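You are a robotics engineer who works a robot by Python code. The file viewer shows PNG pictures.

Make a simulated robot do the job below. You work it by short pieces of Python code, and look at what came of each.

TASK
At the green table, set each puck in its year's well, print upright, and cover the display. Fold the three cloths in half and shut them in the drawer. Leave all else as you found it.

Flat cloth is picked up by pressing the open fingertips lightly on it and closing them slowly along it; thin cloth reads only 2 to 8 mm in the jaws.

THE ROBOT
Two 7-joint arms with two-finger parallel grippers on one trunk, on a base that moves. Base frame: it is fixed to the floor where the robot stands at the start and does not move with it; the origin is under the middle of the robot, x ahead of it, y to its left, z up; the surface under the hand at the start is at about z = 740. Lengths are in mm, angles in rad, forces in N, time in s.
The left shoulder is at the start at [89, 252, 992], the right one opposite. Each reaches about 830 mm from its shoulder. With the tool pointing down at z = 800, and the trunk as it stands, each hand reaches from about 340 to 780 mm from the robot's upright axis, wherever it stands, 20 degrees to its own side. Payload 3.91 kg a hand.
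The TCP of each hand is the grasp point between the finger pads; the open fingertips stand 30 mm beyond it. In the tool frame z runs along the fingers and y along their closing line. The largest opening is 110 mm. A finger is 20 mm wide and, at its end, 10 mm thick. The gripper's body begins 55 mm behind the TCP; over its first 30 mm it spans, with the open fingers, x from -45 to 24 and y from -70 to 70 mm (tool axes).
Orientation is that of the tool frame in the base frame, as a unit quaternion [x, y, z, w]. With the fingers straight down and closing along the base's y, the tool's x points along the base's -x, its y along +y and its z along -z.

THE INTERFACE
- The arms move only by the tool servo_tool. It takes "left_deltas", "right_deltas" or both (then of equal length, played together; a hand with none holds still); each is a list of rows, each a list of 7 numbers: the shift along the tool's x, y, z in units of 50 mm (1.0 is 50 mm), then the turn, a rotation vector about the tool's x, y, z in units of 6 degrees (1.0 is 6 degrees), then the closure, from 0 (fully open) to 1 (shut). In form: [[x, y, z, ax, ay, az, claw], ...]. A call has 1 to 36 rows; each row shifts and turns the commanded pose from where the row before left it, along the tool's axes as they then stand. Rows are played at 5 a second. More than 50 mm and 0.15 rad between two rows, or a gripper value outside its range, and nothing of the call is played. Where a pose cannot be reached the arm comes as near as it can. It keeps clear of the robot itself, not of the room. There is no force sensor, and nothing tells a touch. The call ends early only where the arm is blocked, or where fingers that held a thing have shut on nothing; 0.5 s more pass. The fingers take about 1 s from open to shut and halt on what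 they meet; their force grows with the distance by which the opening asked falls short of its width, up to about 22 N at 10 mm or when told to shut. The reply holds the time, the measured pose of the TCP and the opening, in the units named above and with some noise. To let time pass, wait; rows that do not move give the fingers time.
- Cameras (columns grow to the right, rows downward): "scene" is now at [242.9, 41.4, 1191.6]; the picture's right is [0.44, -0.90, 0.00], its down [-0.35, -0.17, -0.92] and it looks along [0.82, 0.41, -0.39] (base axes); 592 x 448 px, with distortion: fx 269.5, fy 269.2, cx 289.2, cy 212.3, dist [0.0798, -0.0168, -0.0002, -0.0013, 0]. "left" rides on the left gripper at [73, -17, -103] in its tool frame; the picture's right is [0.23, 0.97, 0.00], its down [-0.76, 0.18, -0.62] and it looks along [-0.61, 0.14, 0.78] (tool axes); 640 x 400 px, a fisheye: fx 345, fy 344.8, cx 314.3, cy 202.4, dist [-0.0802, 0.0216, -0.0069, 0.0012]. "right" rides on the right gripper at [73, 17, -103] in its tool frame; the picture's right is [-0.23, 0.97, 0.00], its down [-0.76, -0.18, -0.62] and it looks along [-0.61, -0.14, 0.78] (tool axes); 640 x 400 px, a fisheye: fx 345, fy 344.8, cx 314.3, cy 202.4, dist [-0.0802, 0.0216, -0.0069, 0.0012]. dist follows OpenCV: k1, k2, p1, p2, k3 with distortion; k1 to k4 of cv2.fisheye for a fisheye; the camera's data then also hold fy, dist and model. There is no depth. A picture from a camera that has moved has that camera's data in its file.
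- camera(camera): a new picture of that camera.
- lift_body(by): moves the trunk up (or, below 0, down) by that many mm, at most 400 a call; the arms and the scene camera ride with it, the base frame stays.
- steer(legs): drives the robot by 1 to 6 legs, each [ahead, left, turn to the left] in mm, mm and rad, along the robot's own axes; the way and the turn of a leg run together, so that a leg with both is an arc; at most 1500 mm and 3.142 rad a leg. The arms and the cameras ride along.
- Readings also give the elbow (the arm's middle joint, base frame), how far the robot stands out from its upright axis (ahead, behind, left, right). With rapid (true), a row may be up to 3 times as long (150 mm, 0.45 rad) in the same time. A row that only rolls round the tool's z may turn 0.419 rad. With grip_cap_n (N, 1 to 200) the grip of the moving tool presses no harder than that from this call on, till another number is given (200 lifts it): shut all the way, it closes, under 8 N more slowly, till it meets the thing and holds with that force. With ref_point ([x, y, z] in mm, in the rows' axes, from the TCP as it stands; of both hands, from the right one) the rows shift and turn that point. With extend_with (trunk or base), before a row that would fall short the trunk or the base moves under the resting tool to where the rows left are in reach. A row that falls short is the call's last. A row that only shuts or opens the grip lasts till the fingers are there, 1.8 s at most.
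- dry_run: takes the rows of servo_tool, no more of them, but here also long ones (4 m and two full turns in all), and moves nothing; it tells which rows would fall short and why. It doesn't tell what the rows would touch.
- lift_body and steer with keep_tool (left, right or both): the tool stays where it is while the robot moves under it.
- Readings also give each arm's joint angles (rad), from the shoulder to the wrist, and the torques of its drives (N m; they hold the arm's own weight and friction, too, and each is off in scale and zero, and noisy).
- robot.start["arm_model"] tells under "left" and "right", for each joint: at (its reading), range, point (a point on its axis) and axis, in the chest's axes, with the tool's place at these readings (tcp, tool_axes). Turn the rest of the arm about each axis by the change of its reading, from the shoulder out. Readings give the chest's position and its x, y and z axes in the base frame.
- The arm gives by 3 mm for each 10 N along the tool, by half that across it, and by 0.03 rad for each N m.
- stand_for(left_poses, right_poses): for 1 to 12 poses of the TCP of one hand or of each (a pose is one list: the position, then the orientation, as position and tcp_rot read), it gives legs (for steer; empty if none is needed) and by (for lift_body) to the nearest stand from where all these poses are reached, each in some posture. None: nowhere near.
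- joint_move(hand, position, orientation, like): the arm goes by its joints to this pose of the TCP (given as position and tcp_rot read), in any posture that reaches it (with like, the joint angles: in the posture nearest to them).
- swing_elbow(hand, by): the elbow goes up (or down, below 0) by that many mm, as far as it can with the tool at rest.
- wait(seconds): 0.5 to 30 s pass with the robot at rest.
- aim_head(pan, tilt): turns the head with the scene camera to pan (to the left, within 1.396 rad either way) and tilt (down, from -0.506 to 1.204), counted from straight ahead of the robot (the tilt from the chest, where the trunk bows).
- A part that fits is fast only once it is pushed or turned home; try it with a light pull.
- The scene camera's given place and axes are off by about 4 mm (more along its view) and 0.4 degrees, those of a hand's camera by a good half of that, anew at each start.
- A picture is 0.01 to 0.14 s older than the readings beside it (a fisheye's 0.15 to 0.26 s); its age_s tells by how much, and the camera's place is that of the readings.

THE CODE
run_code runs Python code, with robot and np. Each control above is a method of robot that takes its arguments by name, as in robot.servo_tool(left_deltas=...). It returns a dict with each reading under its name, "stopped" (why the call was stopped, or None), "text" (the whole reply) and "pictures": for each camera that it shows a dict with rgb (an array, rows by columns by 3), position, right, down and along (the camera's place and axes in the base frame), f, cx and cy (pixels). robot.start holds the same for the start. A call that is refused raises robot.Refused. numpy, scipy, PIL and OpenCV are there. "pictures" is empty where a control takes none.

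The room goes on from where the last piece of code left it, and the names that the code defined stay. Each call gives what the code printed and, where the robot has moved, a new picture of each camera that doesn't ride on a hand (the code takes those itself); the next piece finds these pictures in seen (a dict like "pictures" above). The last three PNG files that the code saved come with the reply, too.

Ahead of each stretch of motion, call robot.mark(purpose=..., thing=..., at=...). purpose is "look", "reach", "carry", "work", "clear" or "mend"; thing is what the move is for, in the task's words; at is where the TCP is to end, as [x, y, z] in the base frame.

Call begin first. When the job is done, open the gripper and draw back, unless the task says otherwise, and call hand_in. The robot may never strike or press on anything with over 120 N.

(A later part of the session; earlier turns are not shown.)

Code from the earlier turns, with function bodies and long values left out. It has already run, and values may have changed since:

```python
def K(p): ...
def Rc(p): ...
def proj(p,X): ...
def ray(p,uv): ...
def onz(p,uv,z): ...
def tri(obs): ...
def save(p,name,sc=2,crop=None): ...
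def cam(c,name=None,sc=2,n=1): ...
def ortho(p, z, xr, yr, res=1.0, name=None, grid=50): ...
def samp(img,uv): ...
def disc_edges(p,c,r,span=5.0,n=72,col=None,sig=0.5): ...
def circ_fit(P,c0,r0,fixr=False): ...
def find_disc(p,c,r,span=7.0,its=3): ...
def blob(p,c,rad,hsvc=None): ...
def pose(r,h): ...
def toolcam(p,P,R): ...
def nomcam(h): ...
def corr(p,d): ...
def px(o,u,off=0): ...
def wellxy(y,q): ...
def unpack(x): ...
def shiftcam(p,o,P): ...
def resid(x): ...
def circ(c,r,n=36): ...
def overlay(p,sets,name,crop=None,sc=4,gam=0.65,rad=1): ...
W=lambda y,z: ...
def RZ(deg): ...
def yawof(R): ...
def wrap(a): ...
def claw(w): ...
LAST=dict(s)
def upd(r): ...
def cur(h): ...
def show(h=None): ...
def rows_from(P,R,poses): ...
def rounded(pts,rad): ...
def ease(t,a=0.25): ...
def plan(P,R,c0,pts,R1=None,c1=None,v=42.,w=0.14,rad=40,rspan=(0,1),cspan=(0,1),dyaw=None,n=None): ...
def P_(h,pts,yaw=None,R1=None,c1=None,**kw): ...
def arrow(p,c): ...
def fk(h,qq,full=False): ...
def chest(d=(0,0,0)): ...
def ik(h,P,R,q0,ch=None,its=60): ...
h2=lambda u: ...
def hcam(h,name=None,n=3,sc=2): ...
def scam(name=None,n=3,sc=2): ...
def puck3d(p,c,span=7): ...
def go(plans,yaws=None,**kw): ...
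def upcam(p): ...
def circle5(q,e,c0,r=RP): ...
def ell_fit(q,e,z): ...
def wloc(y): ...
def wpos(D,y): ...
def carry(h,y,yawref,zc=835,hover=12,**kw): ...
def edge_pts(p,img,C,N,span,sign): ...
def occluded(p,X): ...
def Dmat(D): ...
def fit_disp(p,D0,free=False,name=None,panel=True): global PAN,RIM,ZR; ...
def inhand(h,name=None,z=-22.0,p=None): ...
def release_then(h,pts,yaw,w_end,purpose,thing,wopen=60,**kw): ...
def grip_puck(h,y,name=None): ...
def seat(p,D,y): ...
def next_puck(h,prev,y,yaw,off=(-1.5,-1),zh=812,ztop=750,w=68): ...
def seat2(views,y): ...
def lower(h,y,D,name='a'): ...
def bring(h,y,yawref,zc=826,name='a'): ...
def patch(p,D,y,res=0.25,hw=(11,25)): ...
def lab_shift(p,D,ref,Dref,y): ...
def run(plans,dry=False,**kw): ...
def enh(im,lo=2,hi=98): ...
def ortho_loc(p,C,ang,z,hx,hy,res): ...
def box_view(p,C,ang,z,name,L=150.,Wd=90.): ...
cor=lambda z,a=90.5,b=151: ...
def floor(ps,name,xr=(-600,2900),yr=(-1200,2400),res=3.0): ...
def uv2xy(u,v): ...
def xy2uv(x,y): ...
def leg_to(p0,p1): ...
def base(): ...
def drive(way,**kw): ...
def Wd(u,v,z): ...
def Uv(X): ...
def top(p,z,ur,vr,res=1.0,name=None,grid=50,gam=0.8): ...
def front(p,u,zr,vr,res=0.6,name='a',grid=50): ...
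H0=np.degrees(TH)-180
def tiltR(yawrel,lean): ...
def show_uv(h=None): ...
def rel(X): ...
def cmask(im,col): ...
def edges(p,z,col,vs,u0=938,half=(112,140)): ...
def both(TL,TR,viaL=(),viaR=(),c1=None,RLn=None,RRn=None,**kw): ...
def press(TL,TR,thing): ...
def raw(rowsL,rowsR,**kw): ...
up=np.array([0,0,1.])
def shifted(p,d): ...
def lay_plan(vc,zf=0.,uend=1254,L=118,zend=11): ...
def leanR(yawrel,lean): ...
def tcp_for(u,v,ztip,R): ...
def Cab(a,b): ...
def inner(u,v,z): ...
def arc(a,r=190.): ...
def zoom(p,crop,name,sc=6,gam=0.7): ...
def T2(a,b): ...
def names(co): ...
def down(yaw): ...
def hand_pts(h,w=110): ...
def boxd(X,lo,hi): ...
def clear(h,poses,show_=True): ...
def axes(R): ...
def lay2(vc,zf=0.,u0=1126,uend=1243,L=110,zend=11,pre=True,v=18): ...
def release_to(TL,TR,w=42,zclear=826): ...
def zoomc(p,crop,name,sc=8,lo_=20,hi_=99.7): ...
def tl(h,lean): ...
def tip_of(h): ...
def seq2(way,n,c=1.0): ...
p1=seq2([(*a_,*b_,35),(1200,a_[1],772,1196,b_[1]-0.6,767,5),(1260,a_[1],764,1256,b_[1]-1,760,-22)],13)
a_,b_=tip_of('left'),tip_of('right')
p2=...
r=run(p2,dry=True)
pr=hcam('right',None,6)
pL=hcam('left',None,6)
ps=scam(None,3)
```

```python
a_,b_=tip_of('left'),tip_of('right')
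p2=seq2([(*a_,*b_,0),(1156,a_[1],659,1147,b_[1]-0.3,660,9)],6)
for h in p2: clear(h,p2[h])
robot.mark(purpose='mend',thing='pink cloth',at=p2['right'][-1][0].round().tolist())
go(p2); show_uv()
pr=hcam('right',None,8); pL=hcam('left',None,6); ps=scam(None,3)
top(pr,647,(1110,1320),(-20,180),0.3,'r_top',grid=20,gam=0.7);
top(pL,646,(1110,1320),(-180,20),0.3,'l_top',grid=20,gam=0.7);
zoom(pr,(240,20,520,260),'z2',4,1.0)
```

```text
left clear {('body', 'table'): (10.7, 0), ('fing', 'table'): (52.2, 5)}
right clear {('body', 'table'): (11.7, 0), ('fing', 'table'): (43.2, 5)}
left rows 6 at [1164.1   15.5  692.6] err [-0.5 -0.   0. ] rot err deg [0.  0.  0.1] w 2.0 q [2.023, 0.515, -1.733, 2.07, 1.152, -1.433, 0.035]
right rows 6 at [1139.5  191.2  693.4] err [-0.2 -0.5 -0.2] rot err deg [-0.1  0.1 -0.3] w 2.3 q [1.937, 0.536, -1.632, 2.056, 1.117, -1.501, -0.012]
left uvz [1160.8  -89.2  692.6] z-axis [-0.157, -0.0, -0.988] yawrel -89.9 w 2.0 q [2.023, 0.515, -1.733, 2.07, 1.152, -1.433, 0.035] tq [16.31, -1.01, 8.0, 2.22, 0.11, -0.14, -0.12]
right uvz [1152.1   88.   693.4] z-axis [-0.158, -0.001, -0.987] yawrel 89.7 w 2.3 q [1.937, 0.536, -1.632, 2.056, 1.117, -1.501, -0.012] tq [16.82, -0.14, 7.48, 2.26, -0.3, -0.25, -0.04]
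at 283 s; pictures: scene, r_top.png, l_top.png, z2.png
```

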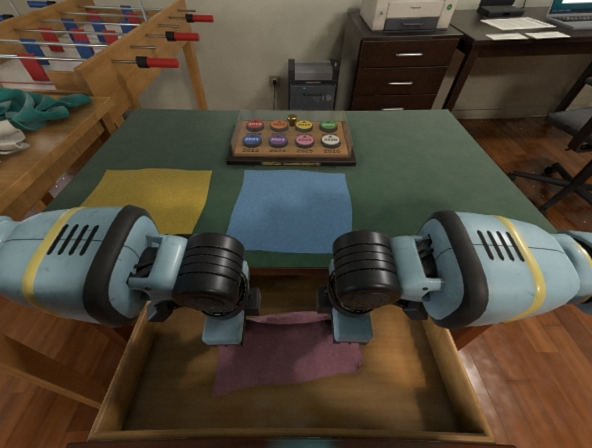

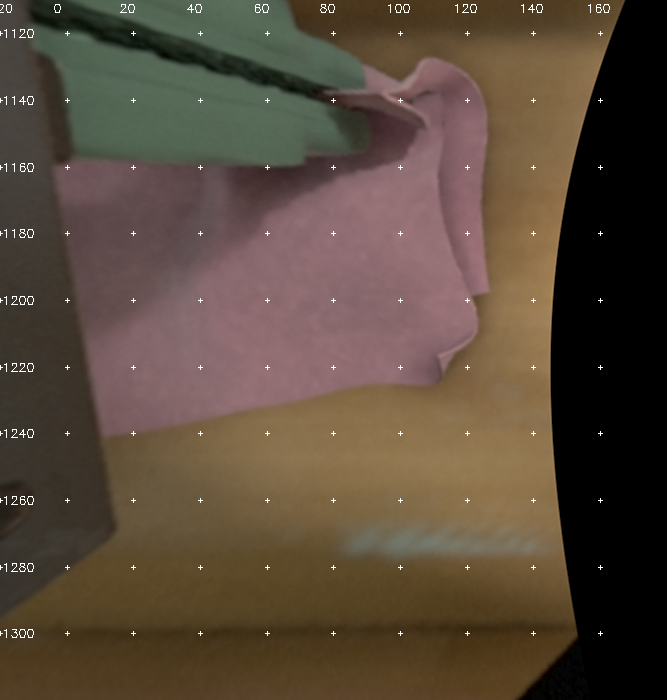

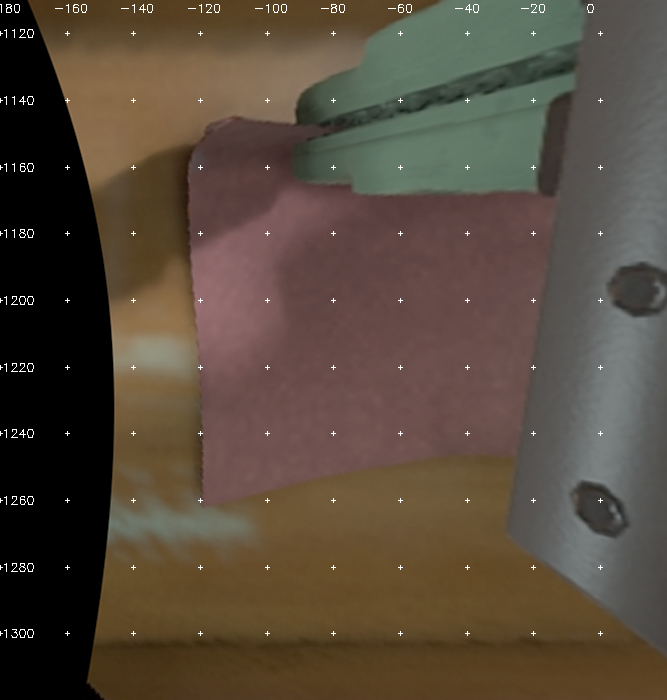

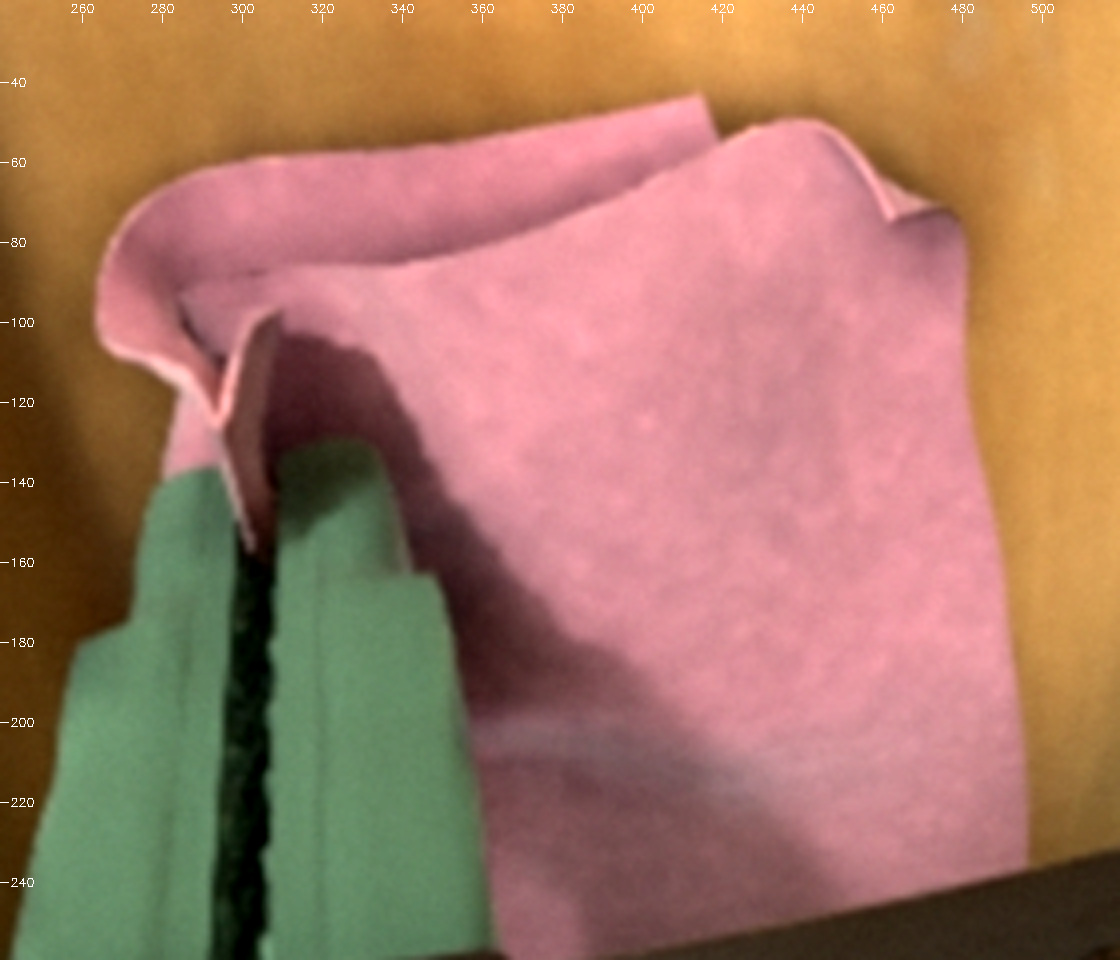

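```python
a_,b_=tip_of('left'),tip_of('right')
pl={'left':[],'right':[]}
for du_,dz_,w_,ln_ in ((-1,0,10,9),(-3,0.5,20,9),(-4,3,28,8),(-5,12,28,7),(-5,28,28,6),(-4,52,28,4),(-3,80,34,2),(-4,104,42,0),(-8,120,42,0),(-12,126,42,0)):
    for h,t_ in(('left',a_),('right',b_)):
        pl[h].append((tcp_for(t_[0]+du_,t_[1],t_[2]+dz_,tl(h,ln_)),tl(h,ln_),claw(w_)))
for h in pl: assert min(v_[0] for v_ in clear(h,pl[h]).values())>4
robot.mark(purpose='clear',thing='pink cloth',at=pl['right'][-1][0].round().tolist())
go(pl); show_uv()
pr=hcam('right',None,6); pL=hcam('left',None,6); ps=scam(None,4)
top(pr,647,(1090,1310),(-100,180),0.35,'r_top',grid=20,gam=0.7);
top(pL,646,(1090,1310),(-180,100),0.35,'l_top',grid=20,gam=0.7);
zoom(ps,(190,280,400,420),'z2',5,1.0)
```

```text
left clear {('body', 'table'): (21.0, 1), ('fing', 'table'): (29.2, 4)}
right clear {('body', 'table'): (20.7, 0), ('fing', 'table'): (20.5, 4)}
left rows 10 at [1148.2   13.4  819.4] err [ 1.4 -0.5  0.4] rot err deg [0.1 0.4 0.3] w 41.7 q [2.222, 0.511, -1.532, 1.979, 1.597, -1.606, -0.106]
right rows 10 at [1122.7  189.7  819.9] err [0.5 0.1 0.1] rot err deg [0.  0.  0.1] w 42.5 q [2.142, 0.513, -1.438, 1.95, 1.559, -1.686, -0.134]
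left uvz [1144.8  -89.9  819.4] z-axis [-0.007, 0.002, -1.0] yawrel -89.7 w 41.7 q [2.222, 0.511, -1.532, 1.979, 1.597, -1.606, -0.106] tq [15.37, -0.41, 8.36, 0.83, -0.02, -0.1, -0.05]
right uvz [1135.2   88.   819.9] z-axis [0.0, 0.0, -1.0] yawrel 90.1 w 42.5 q [2.142, 0.513, -1.438, 1.95, 1.559, -1.686, -0.134] tq [17.7, -0.26, 8.16, 0.35, -0.13, -0.24, -0.07]
at 285 s; pictures: scene, r_top.png, l_top.png, z2.png
```

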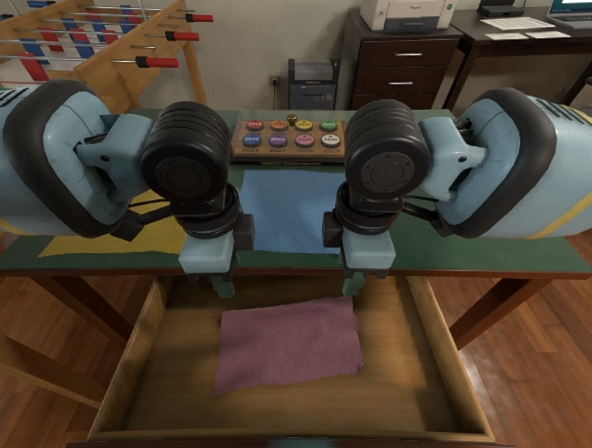

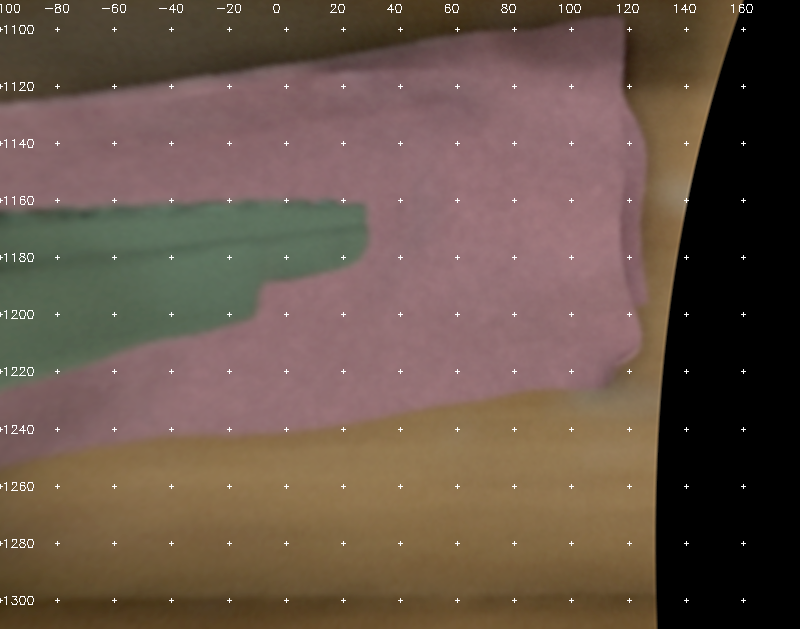

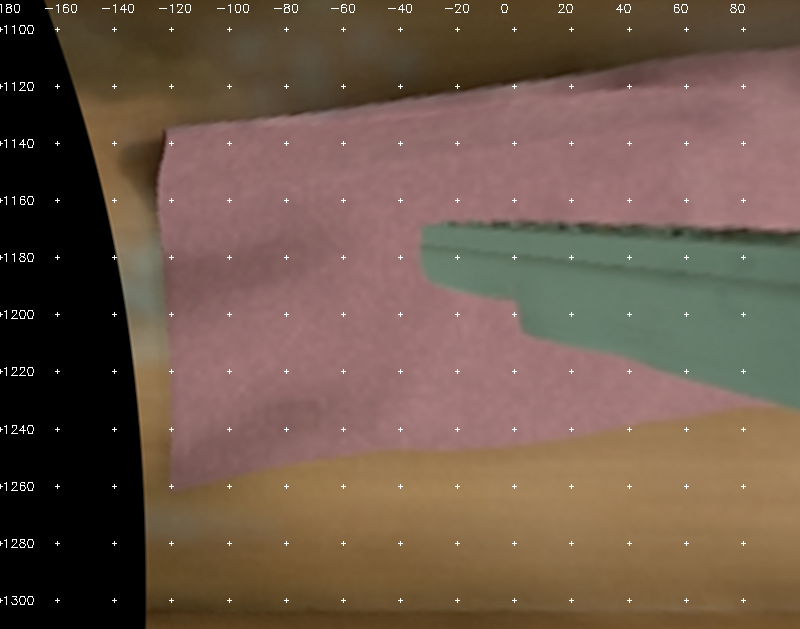

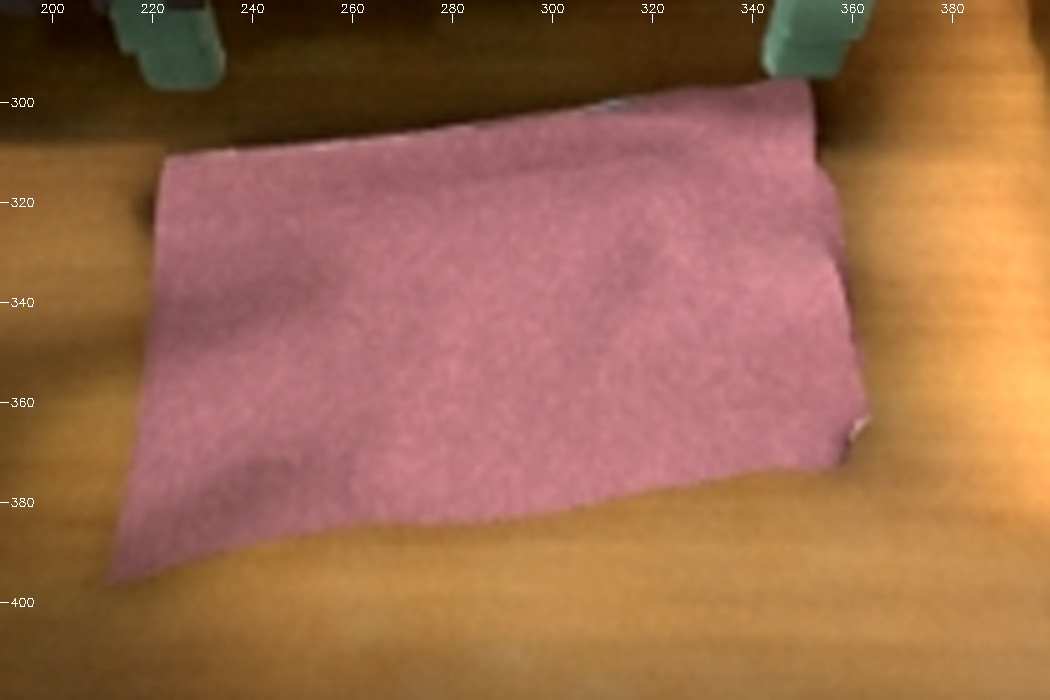

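```python
TL_=Wd(935,-85,820); TR_=Wd(937,98,822)
pl=both(TL_,TR_,v=42)
pl={h:[(p_,R_,claw(38)) for p_,R_,c_ in pl[h]] for h in pl}
for h in pl: clear(h,pl[h])
r=run(pl,dry=True); assert r['text'].startswith('every row is in reach')
robot.mark(purpose='reach',thing='blue cloth',at=Wd(937,98,770).round().tolist())
go(pl); show_uv()
pr=hcam('right',None,6); pL=hcam('left',None,6)
top(pr,737,(780,1100),(-60,200),0.4,'r_top',grid=20,gam=0.8);
top(pL,734,(780,1100),(-190,70),0.4,'l_top',grid=20,gam=0.8);
print('left',edges(pL,734,None,[-108,-100,-90,-80],u0=933)); print('right',edges(pr,737,None,[85,95,105,112],u0=938))
```

```text
left clear {('fing', 'table'): (47.5, 2)}
right clear {('fing', 'table'): (48.1, 0)}
every row is in reach
left rows 7 at [938.8   0.4 819.2] err [-0.1  1.  -0.8] rot err deg [ 0.  -0.3 -0.1] w 37.4 q [2.22, 0.134, -1.532, 0.885, 1.56, -1.616, -0.827]
right rows 7 at [924.3 181.3 821.8] err [-0.1 -0.5 -0.2] rot err deg [0.4 0.1 0.1] w 38.2 q [2.19, 0.206, -1.461, 0.972, 1.494, -1.655, -0.806]
left uvz [935.  -84.  819.2] z-axis [0.006, -0.0, -1.0] yawrel -90.1 w 37.4 q [2.22, 0.134, -1.532, 0.885, 1.56, -1.616, -0.827] tq [21.78, -0.04, 5.93, 0.53, -0.04, -0.07, -0.06]
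right uvz [936.9  97.5 821.8] z-axis [-0.001, 0.007, -1.0] yawrel 90.1 w 38.2 q [2.19, 0.206, -1.461, 0.972, 1.494, -1.655, -0.806] tq [22.65, 0.64, 6.17, 0.91, -0.27, -0.11, 0.01]
left [[ 807.7 1058.8]
 [ 807.9 1058. ]
 [ 808.4 1057.4]
 [ 808.8 1057. ]]
right [[ 810.1 1061.2]
 [ 811.3 1063.2]
 [ 812.  1063.6]
 [ 812.2 1064.5]]
at 287 s; pictures: scene, r_top.png, l_top.png
```

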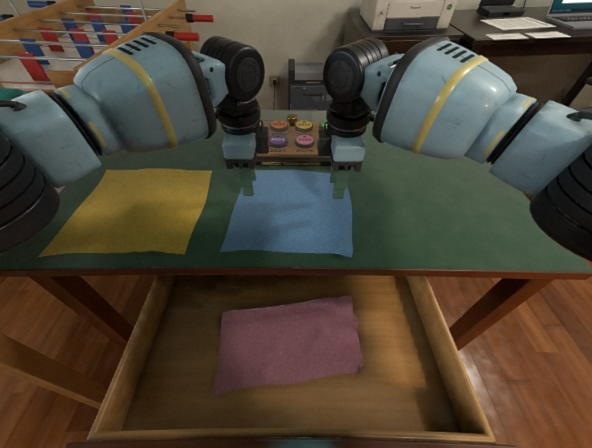

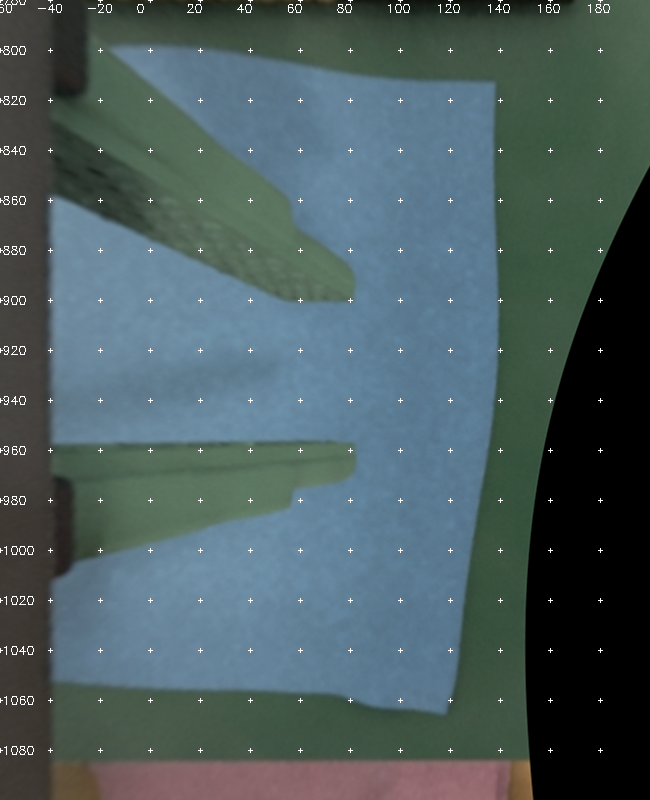

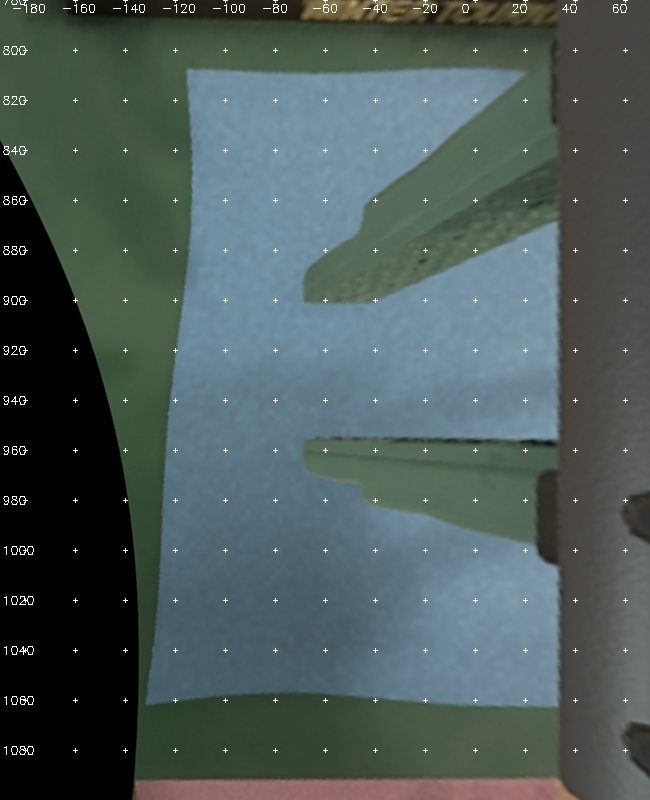

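```python
def pinch(TL,TR,dy,thing,w=38):
    Rl,Rr=down(H0-90+dy),down(H0+90+dy)
    pl=both(TL+12*up,TR+12*up,[TL+32*up],[TR+32*up],RLn=Rl,RRn=Rr,v=20,rad=15)
    for dz_ in(6.5,2.5,0,-0.1):
        pl['left'].append((TL+dz_*up,Rl,claw(w))); pl['right'].append((TR+dz_*up,Rr,claw(w)))
    for h in pl: print(h,{k:v_ for k,v_ in clear(h,pl[h],False).items() if k!=('fing','table')})
    robot.mark(purpose='reach',thing=thing,at=TR.round().tolist()); go(pl); show_uv()
def shut(ws=(33,28,23,18,13,8,3,0,0,0),ups=(0,0.1,-0.1,0.1,0.8,0.8,0.6,0.5,0.5,0.1)):
    rows=[[0,0,-z_/50,0,0,0,claw(w_)] for w_,z_ in zip(ws,ups)]
    t0=LAST['time_s']; raw(rows,rows); show_uv(); print('took',LAST['time_s']-t0)
axes(down(H0-93.7)); axes(down(H0+86.3))
pinch(Wd(935,-86,764),Wd(937.7,102,766.7),-3.7,'blue cloth')
```

```text
x [-0.06, -1.0, 0.0] y [-1.0, 0.06, 0.0] z [0.0, 0.0, -1.0]
x [0.06, 1.0, 0.0] y [1.0, -0.06, 0.0] z [0.0, 0.0, -1.0]
left {}
right {}
left rows 7 at [938.7  -1.8 768. ] err [-0.2 -0.2  4.1] rot err deg [-0.1  0.1 -0.2] w 37.4 q [2.15, 0.136, -1.581, 0.883, 1.539, -1.524, -0.897]
right rows 7 at [924.4 186.2 771. ] err [-0.3  0.3  4.4] rot err deg [ 0.1  0.1 -0.3] w 38.2 q [2.105, 0.22, -1.47, 0.977, 1.445, -1.583, -0.742]
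left uvz [934.7 -86.2 768. ] z-axis [-0.002, -0.001, -1.0] yawrel -93.9 w 37.4 q [2.15, 0.136, -1.581, 0.883, 1.539, -1.524, -0.897] tq [16.63, -1.46, 4.77, 0.56, 0.15, -0.22, -0.15]
right uvz [937.4 102.4 771. ] z-axis [-0.001, 0.002, -1.0] yawrel 86.0 w 38.2 q [2.105, 0.22, -1.47, 0.977, 1.445, -1.583, -0.742] tq [18.95, 0.14, 4.54, 1.09, -0.04, 0.0, 0.0]
at 288 s; pictures: scene
```

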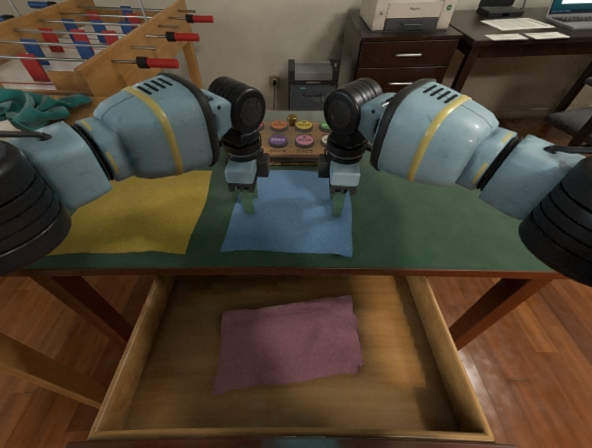

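```python
robot.mark(purpose='work',thing='blue cloth',at=cur('right')[0].round().tolist())
shut()
pr=hcam('right',None,5); pL=hcam('left',None,5)
zoom(pr,(180,20,440,230),'z1',4,1.0); zoom(pL,(190,20,450,230),'z2',4,1.0)
print('left',edges(pL,734,None,[-108,-100],u0=934,half=(92,130))); print('right',edges(pr,737,None,[105,112],u0=938,half=(92,130)))
```

```text
left uvz [934.9 -85.8 768.1] z-axis [-0.006, -0.005, -1.0] yawrel -94.0 w 2.0 q [2.152, 0.141, -1.58, 0.897, 1.534, -1.525, -0.89] tq [19.35, 0.06, 5.99, 0.44, 0.0, -0.41, -0.17]
right uvz [937.6 101.8 771.1] z-axis [-0.003, -0.005, -1.0] yawrel 86.1 w 2.0 q [2.101, 0.225, -1.463, 0.99, 1.443, -1.581, -0.738] tq [21.57, -0.07, 5.78, 0.84, -0.23, -0.23, -0.02]
took 4.0
left [[ 824.3 1041.6]
 [ 825.1 1040.7]]
right [[ 824.5 1045.6]
 [ 827.4 1045.7]]
at 292 s; pictures: scene, z1.png, z2.png
```

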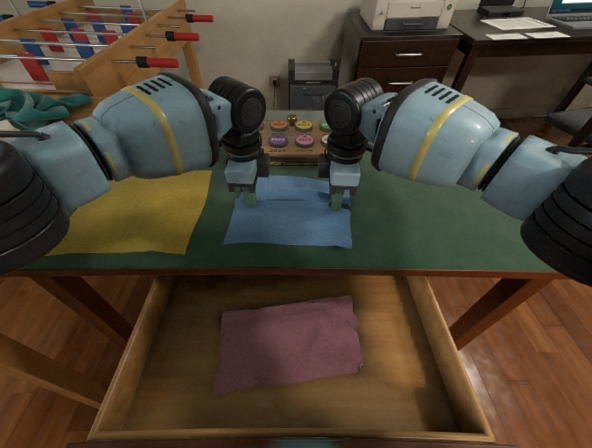

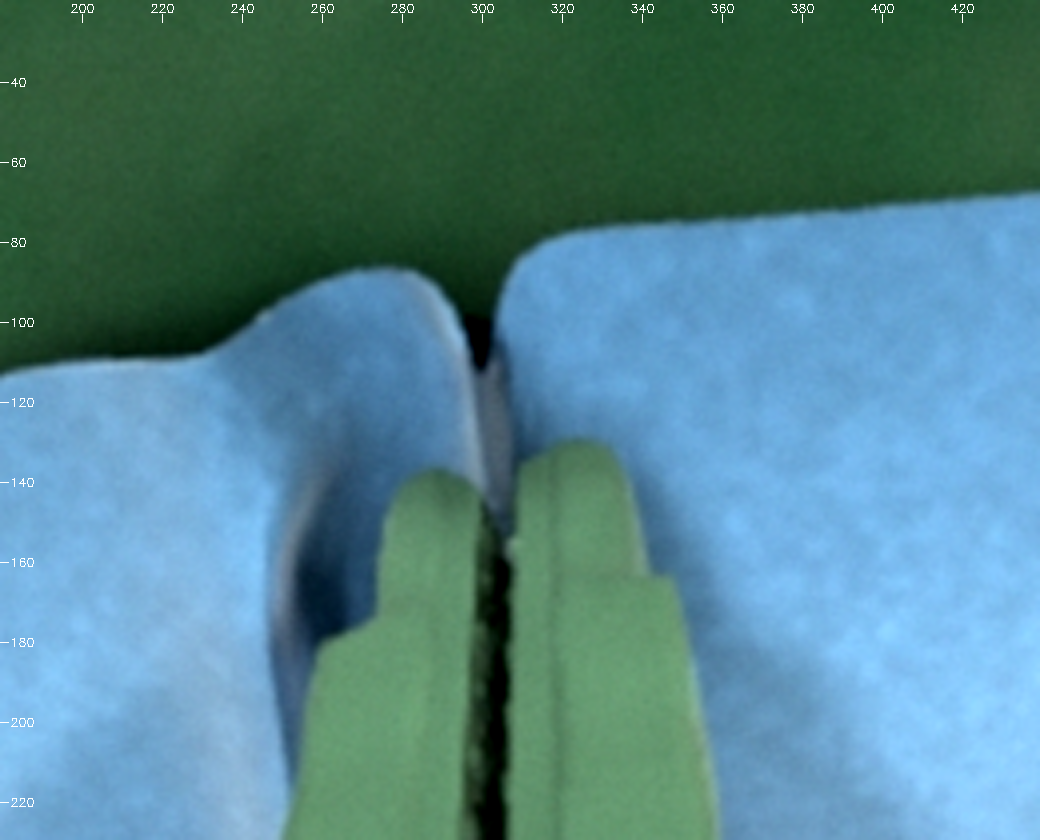

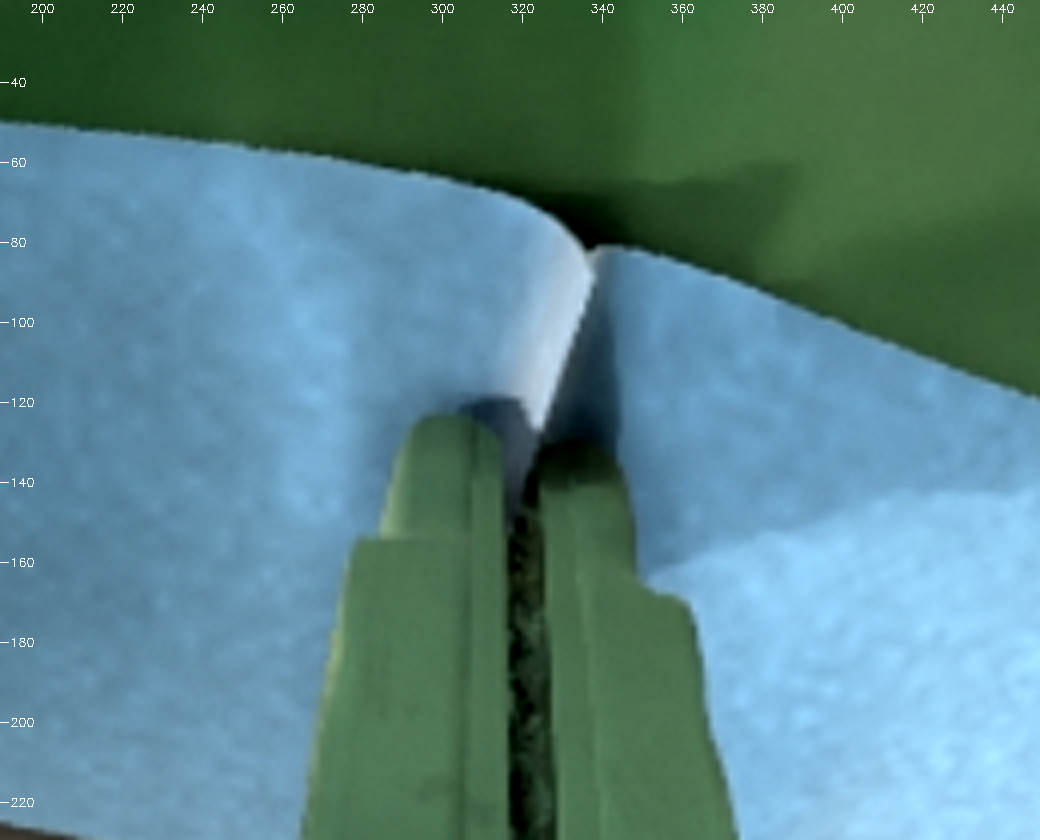

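```python
from scipy.interpolate import PchipInterpolator
def ori(h,lean,dy): return RZ(dy)@tl(h,lean)
def seq3(way,vmax=30,c=1.0,n=None):
    """way: rows of (uL,vL,zL,uR,vR,zR,lean,dyaw) for the fingertips"""
    W_=np.array(way,float); d=np.r_[0,np.cumsum(np.linalg.norm(np.diff(W_[:,:3],axis=0),axis=1)+1e-6)]
    f=PchipInterpolator(d,W_,axis=0)
    for N in ([n] if n else range(3,80)):
        Q=f(ease(np.arange(1,N+1)/N)*d[-1]); st=np.diff(np.r_[W_[:1],Q],axis=0)
        if n or (np.linalg.norm(st[:,:3],axis=1).max()<=vmax and np.abs(st[:,6]).max()<6): break
    return {h:[(tcp_for(*q[k:k+3],ori(h,q[6],q[7])),ori(h,q[6],q[7]),c) for q in Q] for h,k in(('left',0),('right',3))}
a_,b_=tip_of('left'),tip_of('right'); print(a_,b_)
half=(b_[1]-a_[1]-3.5)/2
way=[(*a_,*b_,0,-3.9),(a_[0],a_[1]+1.5,750,b_[0],b_[1]-1.5,753,0,-3.9),(a_[0]+8,a_[1]+1.5,820,b_[0]+8,b_[1]-2,823,0,-3.9),(985,a_[1],866,986,a_[1]+2*half,868,2,-3),(1075,-half+3,870,1072,half+3,872,8,-1.2),(1135,-half+1,845,1131,half+1,846,15,0),(1150,-half+1,784,1146,half+1,785,20,0)]
pl=seq3(way,32)
for h in pl: clear(h,pl[h])
print([Uv(q_[0]+34*q_[1][:,2]).round().tolist() for q_ in pl['left']])
r=run(pl,dry=True); assert r['text'].startswith('every row is in reach')
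robot.mark(purpose='carry',thing='blue cloth',at=pl['right'][-1][0].round().tolist())
go(pl); show_uv()
pr=hcam('right','r_m',3); pL=hcam('left','l_m',3)
```

```text
[934.7 -85.9 734.1] [937.5 101.7 737.1]
left clear {('fing', 'table'): (-0.9, 0)}
right clear {('fing', 'table'): (2.1, 0)}
[[935.0, -86.0, 737.0], [935.0, -85.0, 746.0], [935.0, -84.0, 761.0], [937.0, -84.0, 783.0], [940.0, -84.0, 810.0], [949.0, -85.0, 834.0], [968.0, -85.0, 858.0], [991.0, -86.0, 867.0], [1017.0, -87.0, 868.0], [1046.0, -88.0, 870.0], [1074.0, -89.0, 870.0], [1103.0, -90.0, 865.0], [1128.0, -91.0, 852.0], [1140.0, -91.0, 835.0], [1147.0, -91.0, 816.0], [1149.0, -91.0, 799.0], [1150.0, -91.0, 788.0], [1150.0, -91.0, 784.0]]
every row is in reach
left rows 18 at [1164.8   14.4  816.1] err [-0.3  0.7  0.2] rot err deg [ 0.4 -0.3  0.1] w 2.0 q [2.243, 0.538, -1.609, 2.248, 1.25, -1.576, 0.138]
right rows 18 at [1144.2  196.5  816.7] err [-0.4 -0.2 -0.2] rot err deg [-0.  -0.4  0.1] w 2.0 q [2.143, 0.564, -1.506, 2.253, 1.213, -1.663, 0.098]
left uvz [1161.4  -90.3  816.1] z-axis [-0.336, 0.005, -0.942] yawrel -89.9 w 2.0 q [2.243, 0.538, -1.609, 2.248, 1.25, -1.576, 0.138] tq [14.57, -0.41, 7.39, 0.62, -0.13, -0.4, 0.01]
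right uvz [1157.2   92.9  816.7] z-axis [-0.335, -0.002, -0.942] yawrel 90.1 w 2.0 q [2.143, 0.564, -1.506, 2.253, 1.213, -1.663, 0.098] tq [16.22, -0.02, 7.26, 0.05, -0.53, -0.46, 0.0]
at 297 s; pictures: scene, r_m.png, l_m.png
```

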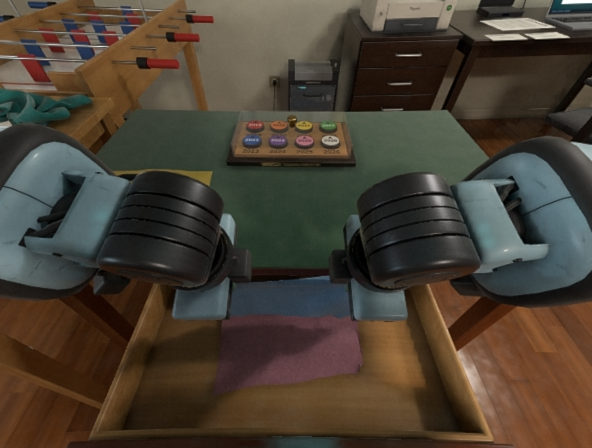

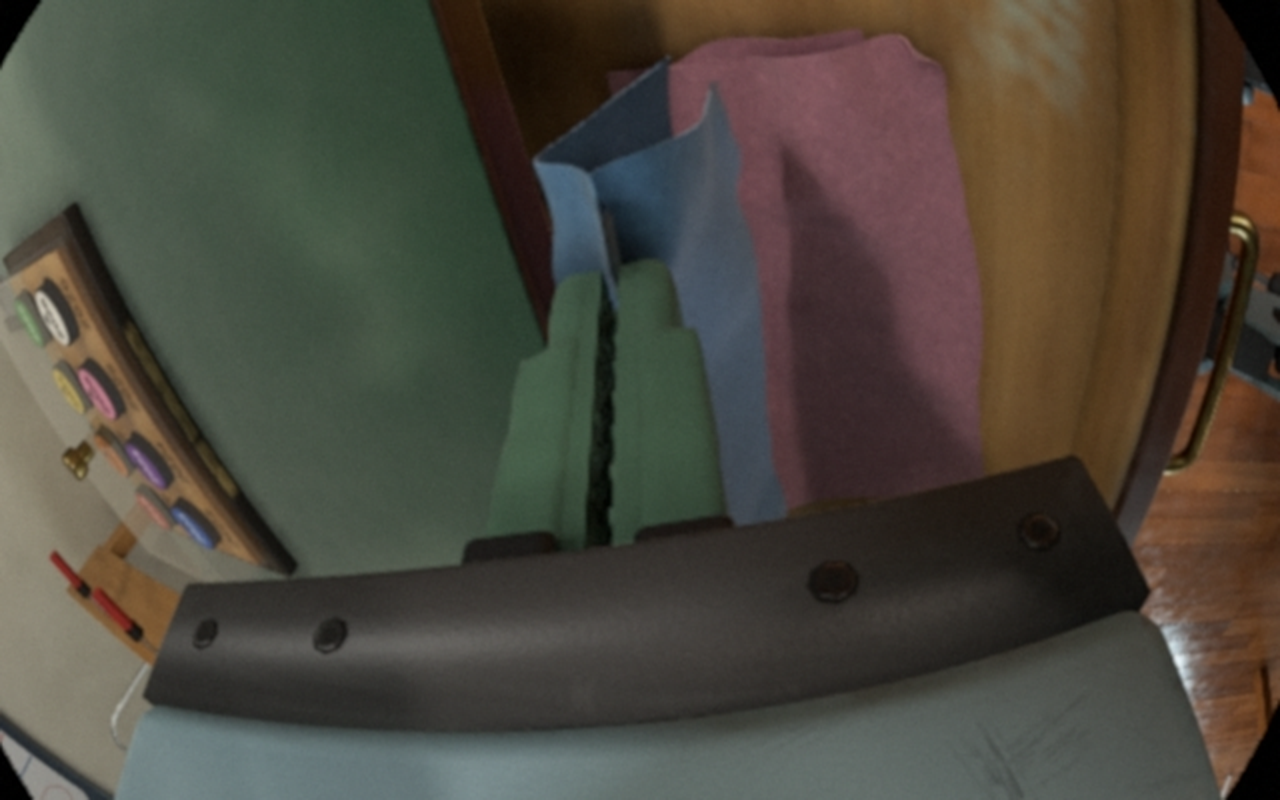

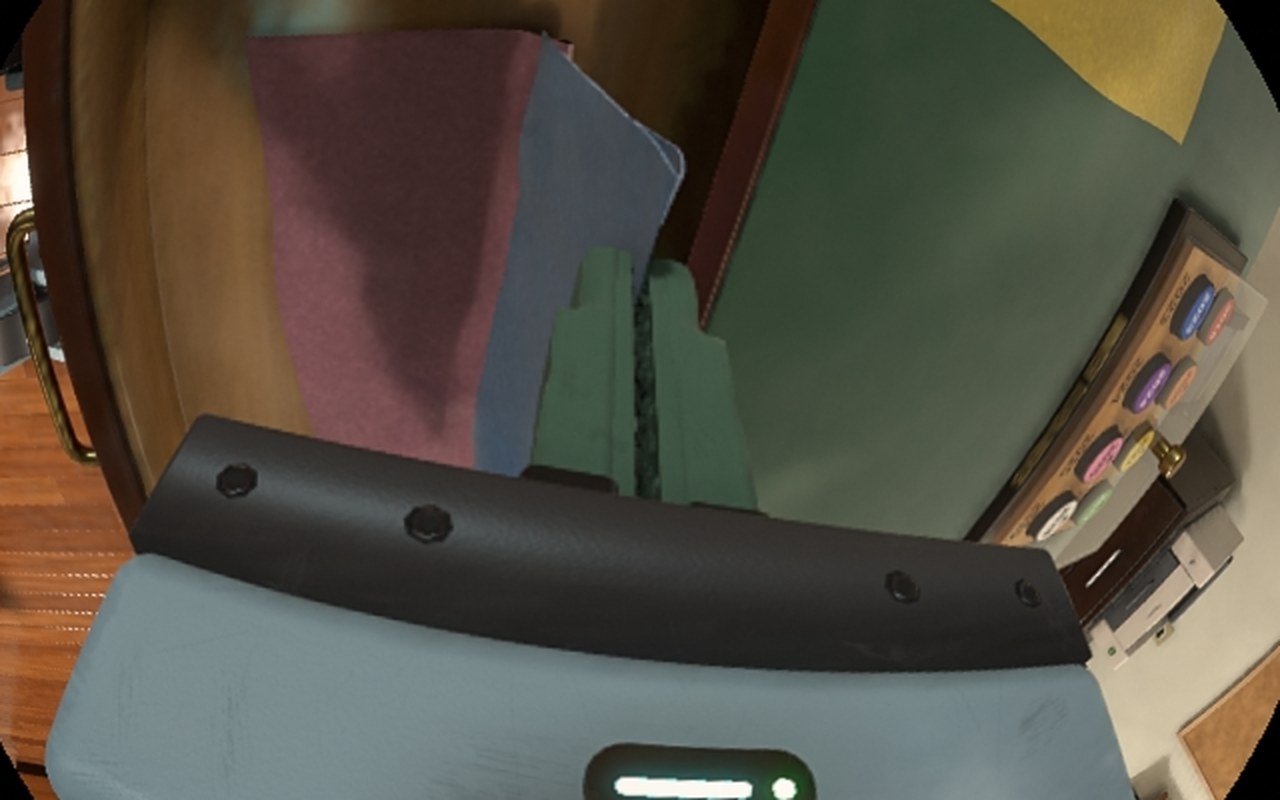

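```python
def lay3(zf,uend=1246):
    a_,b_=tip_of('left'),tip_of('right'); o=b_[0]-a_[0]; vl,vr=a_[1],b_[1]
    W_=[(*a_,*b_,20,0)]+[(u_,vl,z_+zf,u_+o,vr,z_+zf+0.7,ln_,0) for u_,z_,ln_ in((a_[0]+3,760,20),(a_[0]+18,740,19),(uend-46,707,13),(uend-17,676,5),(uend,656,0))]
    return seq3(W_,18)
pl=lay3(5)
for h in pl: clear(h,pl[h])
r=run(pl,dry=True); assert r['text'].startswith('every row is in reach')
robot.mark(purpose='carry',thing='blue cloth',at=pl['right'][-1][0].round().tolist())
go(pl); show_uv()
pr=hcam('right',None,6); pL=hcam('left',None,6); ps=scam(None,3)
top(pr,651,(1090,1310),(-20,180),0.3,'r_top',grid=20,gam=0.7);
top(pL,650,(1090,1310),(-180,20),0.3,'l_top',grid=20,gam=0.7);
zoom(pr,(80,50,430,290),'z1',3,1.0)
```

```text
left clear {('fing', 'table'): (59.4, 2), ('body', 'front'): (35.0, 12), ('fing', 'front'): (36.0, 12)}
right clear {('fing', 'table'): (56.1, 2), ('body', 'front'): (35.7, 12), ('fing', 'front'): (40.1, 12)}
every row is in reach
left rows 13 at [1248.7   21.9  694.4] err [-0.4 -0.3 -0.6] rot err deg [-0.1  0.2  0.3] w 2.0 q [1.998, 0.52, -1.745, 2.251, 1.253, -1.475, 0.188]
right rows 13 at [1228.1  204.1  695.8] err [-0.4  0.1  0.1] rot err deg [-0.   0.2 -0.2] w 2.0 q [1.908, 0.559, -1.646, 2.257, 1.229, -1.553, 0.15]
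left uvz [1245.6  -90.4  694.4] z-axis [-0.004, -0.001, -1.0] yawrel -89.7 w 2.0 q [1.998, 0.52, -1.745, 2.251, 1.253, -1.475, 0.188] tq [14.65, -0.77, 7.67, 2.88, 0.23, -0.29, -0.09]
right uvz [1241.5   92.9  695.8] z-axis [-0.003, 0.0, -1.0] yawrel 89.8 w 2.0 q [1.908, 0.559, -1.646, 2.257, 1.229, -1.553, 0.15] tq [15.23, 1.05, 6.83, 2.3, -0.04, -0.3, -0.06]
at 301 s; pictures: scene, r_top.png, l_top.png, z1.png
```

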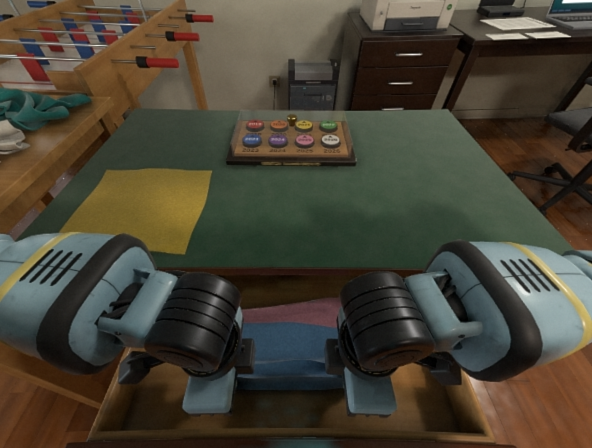

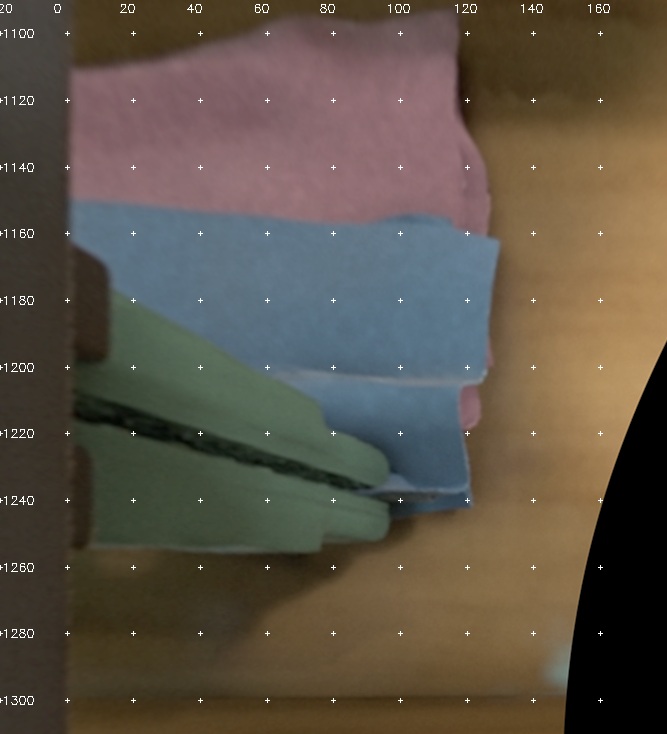

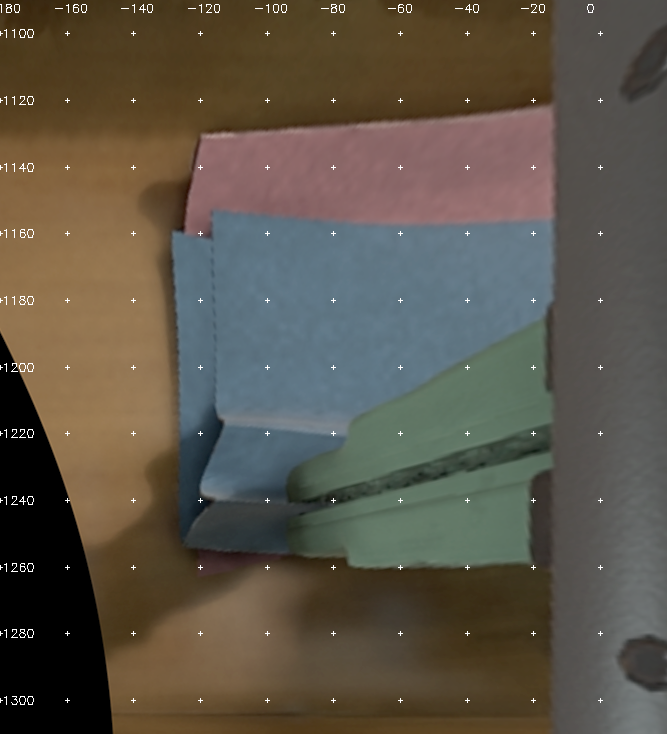

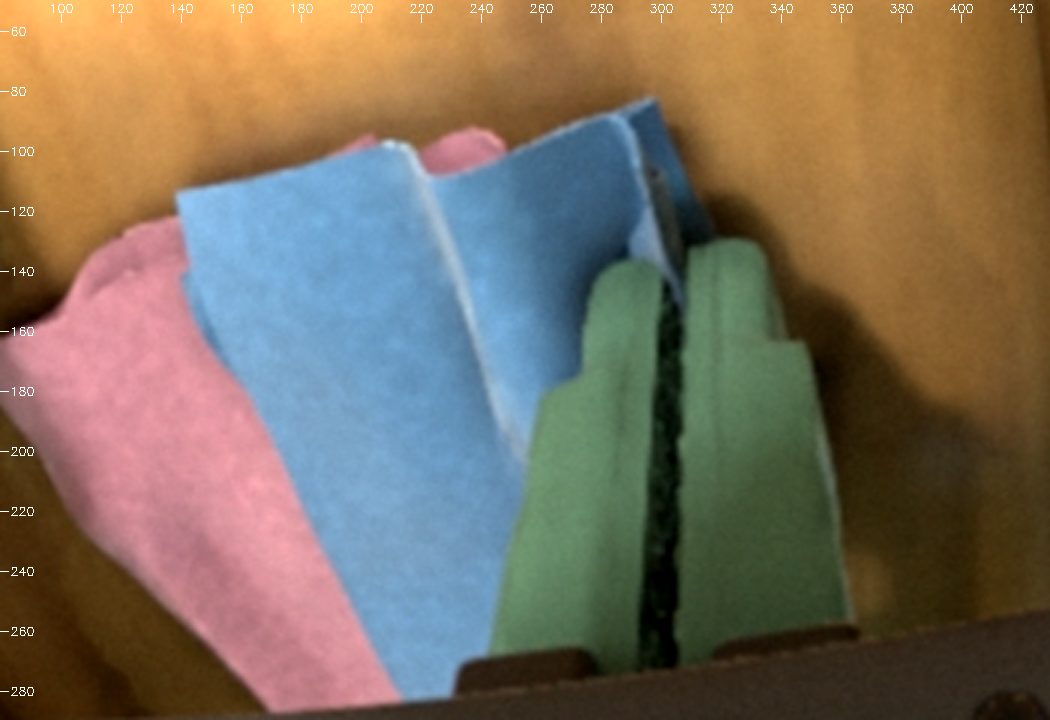

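```python
def finish_lay(pull=14):
    a_,b_=tip_of('left'),tip_of('right'); pl={'left':[],'right':[]}
    for du_,dz_,w_ in ((.25*pull,1,0),(.7*pull,2,0),(pull,1.5,0),(pull+1,1,0),(pull+1,1.5,12),(pull+1,3,23),(pull+1.5,9,23),(pull+2,22,23),(pull,44,23),(pull-8,74,30),(pull-22,104,38),(pull-38,124,38),(pull-50,133,38),(pull-54,135,38)):
        for h,t_ in(('left',a_),('right',b_)): pl[h].append((tcp_for(t_[0]+du_,t_[1],t_[2]+dz_,tl(h,0)),tl(h,0),claw(w_)))
    return pl
pl=finish_lay()
for h in pl: assert min(v_[0] for v_ in clear(h,pl[h]).values())>4
r=run(pl,dry=True); assert r['text'].startswith('every row is in reach')
robot.mark(purpose='carry',thing='blue cloth',at=pl['right'][3][0].round().tolist())
go({h:pl[h][:4] for h in pl},quiet=True)
robot.mark(purpose='clear',thing='blue cloth',at=pl['right'][-1][0].round().tolist())
go({h:pl[h][4:] for h in pl}); show_uv()
pr=hcam('right',None,6); pL=hcam('left',None,6); ps=scam(None,4)
top(pr,651,(1090,1310),(-100,180),0.35,'r_top',grid=20,gam=0.7);
top(pL,650,(1090,1310),(-180,100),0.35,'l_top',grid=20,gam=0.7);
zoom(ps,(190,280,400,420),'z2',5,1.0)
print(LAST['left_elbow'],Uv(np.array(LAST['left_elbow'])),Uv(np.array(LAST['right_elbow'])))
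```

```text
left clear {('body', 'front'): (35.4, 0), ('fing', 'front'): (9.5, 6)}
right clear {('body', 'front'): (36.8, 0), ('fing', 'front'): (13.6, 6)}
every row is in reach
left rows 10 at [1208.9   18.5  830.3] err [0.2 0.2 0.9] rot err deg [ 0.  -0.2  0.4] w 38.2 q [2.243, 0.534, -1.511, 2.178, 1.646, -1.616, 0.077]
right rows 10 at [1187.   200.5  831.5] err [-1.2 -0.   0.7] rot err deg [ 0.2 -0.3  0.1] w 37.8 q [2.145, 0.552, -1.407, 2.178, 1.611, -1.71, 0.059]
left uvz [1205.7  -90.2  830.3] z-axis [0.003, -0.0, -1.0] yawrel -89.6 w 38.2 q [2.243, 0.534, -1.511, 2.178, 1.646, -1.616, 0.077] tq [14.73, -0.74, 7.03, 0.5, -0.07, -0.28, -0.13]
right uvz [1200.2   93.   831.5] z-axis [0.006, 0.003, -1.0] yawrel 90.1 w 37.8 q [2.145, 0.552, -1.407, 2.178, 1.611, -1.71, 0.059] tq [15.95, -0.29, 7.1, 0.29, -0.23, -0.17, 0.01]
[1244.0, -288.2, 1003.9] [1213.1 -398.8 1003.9] [1210.7  398.   977.9]
at 305 s; pictures: scene, r_top.png, l_top.png, z2.png
```

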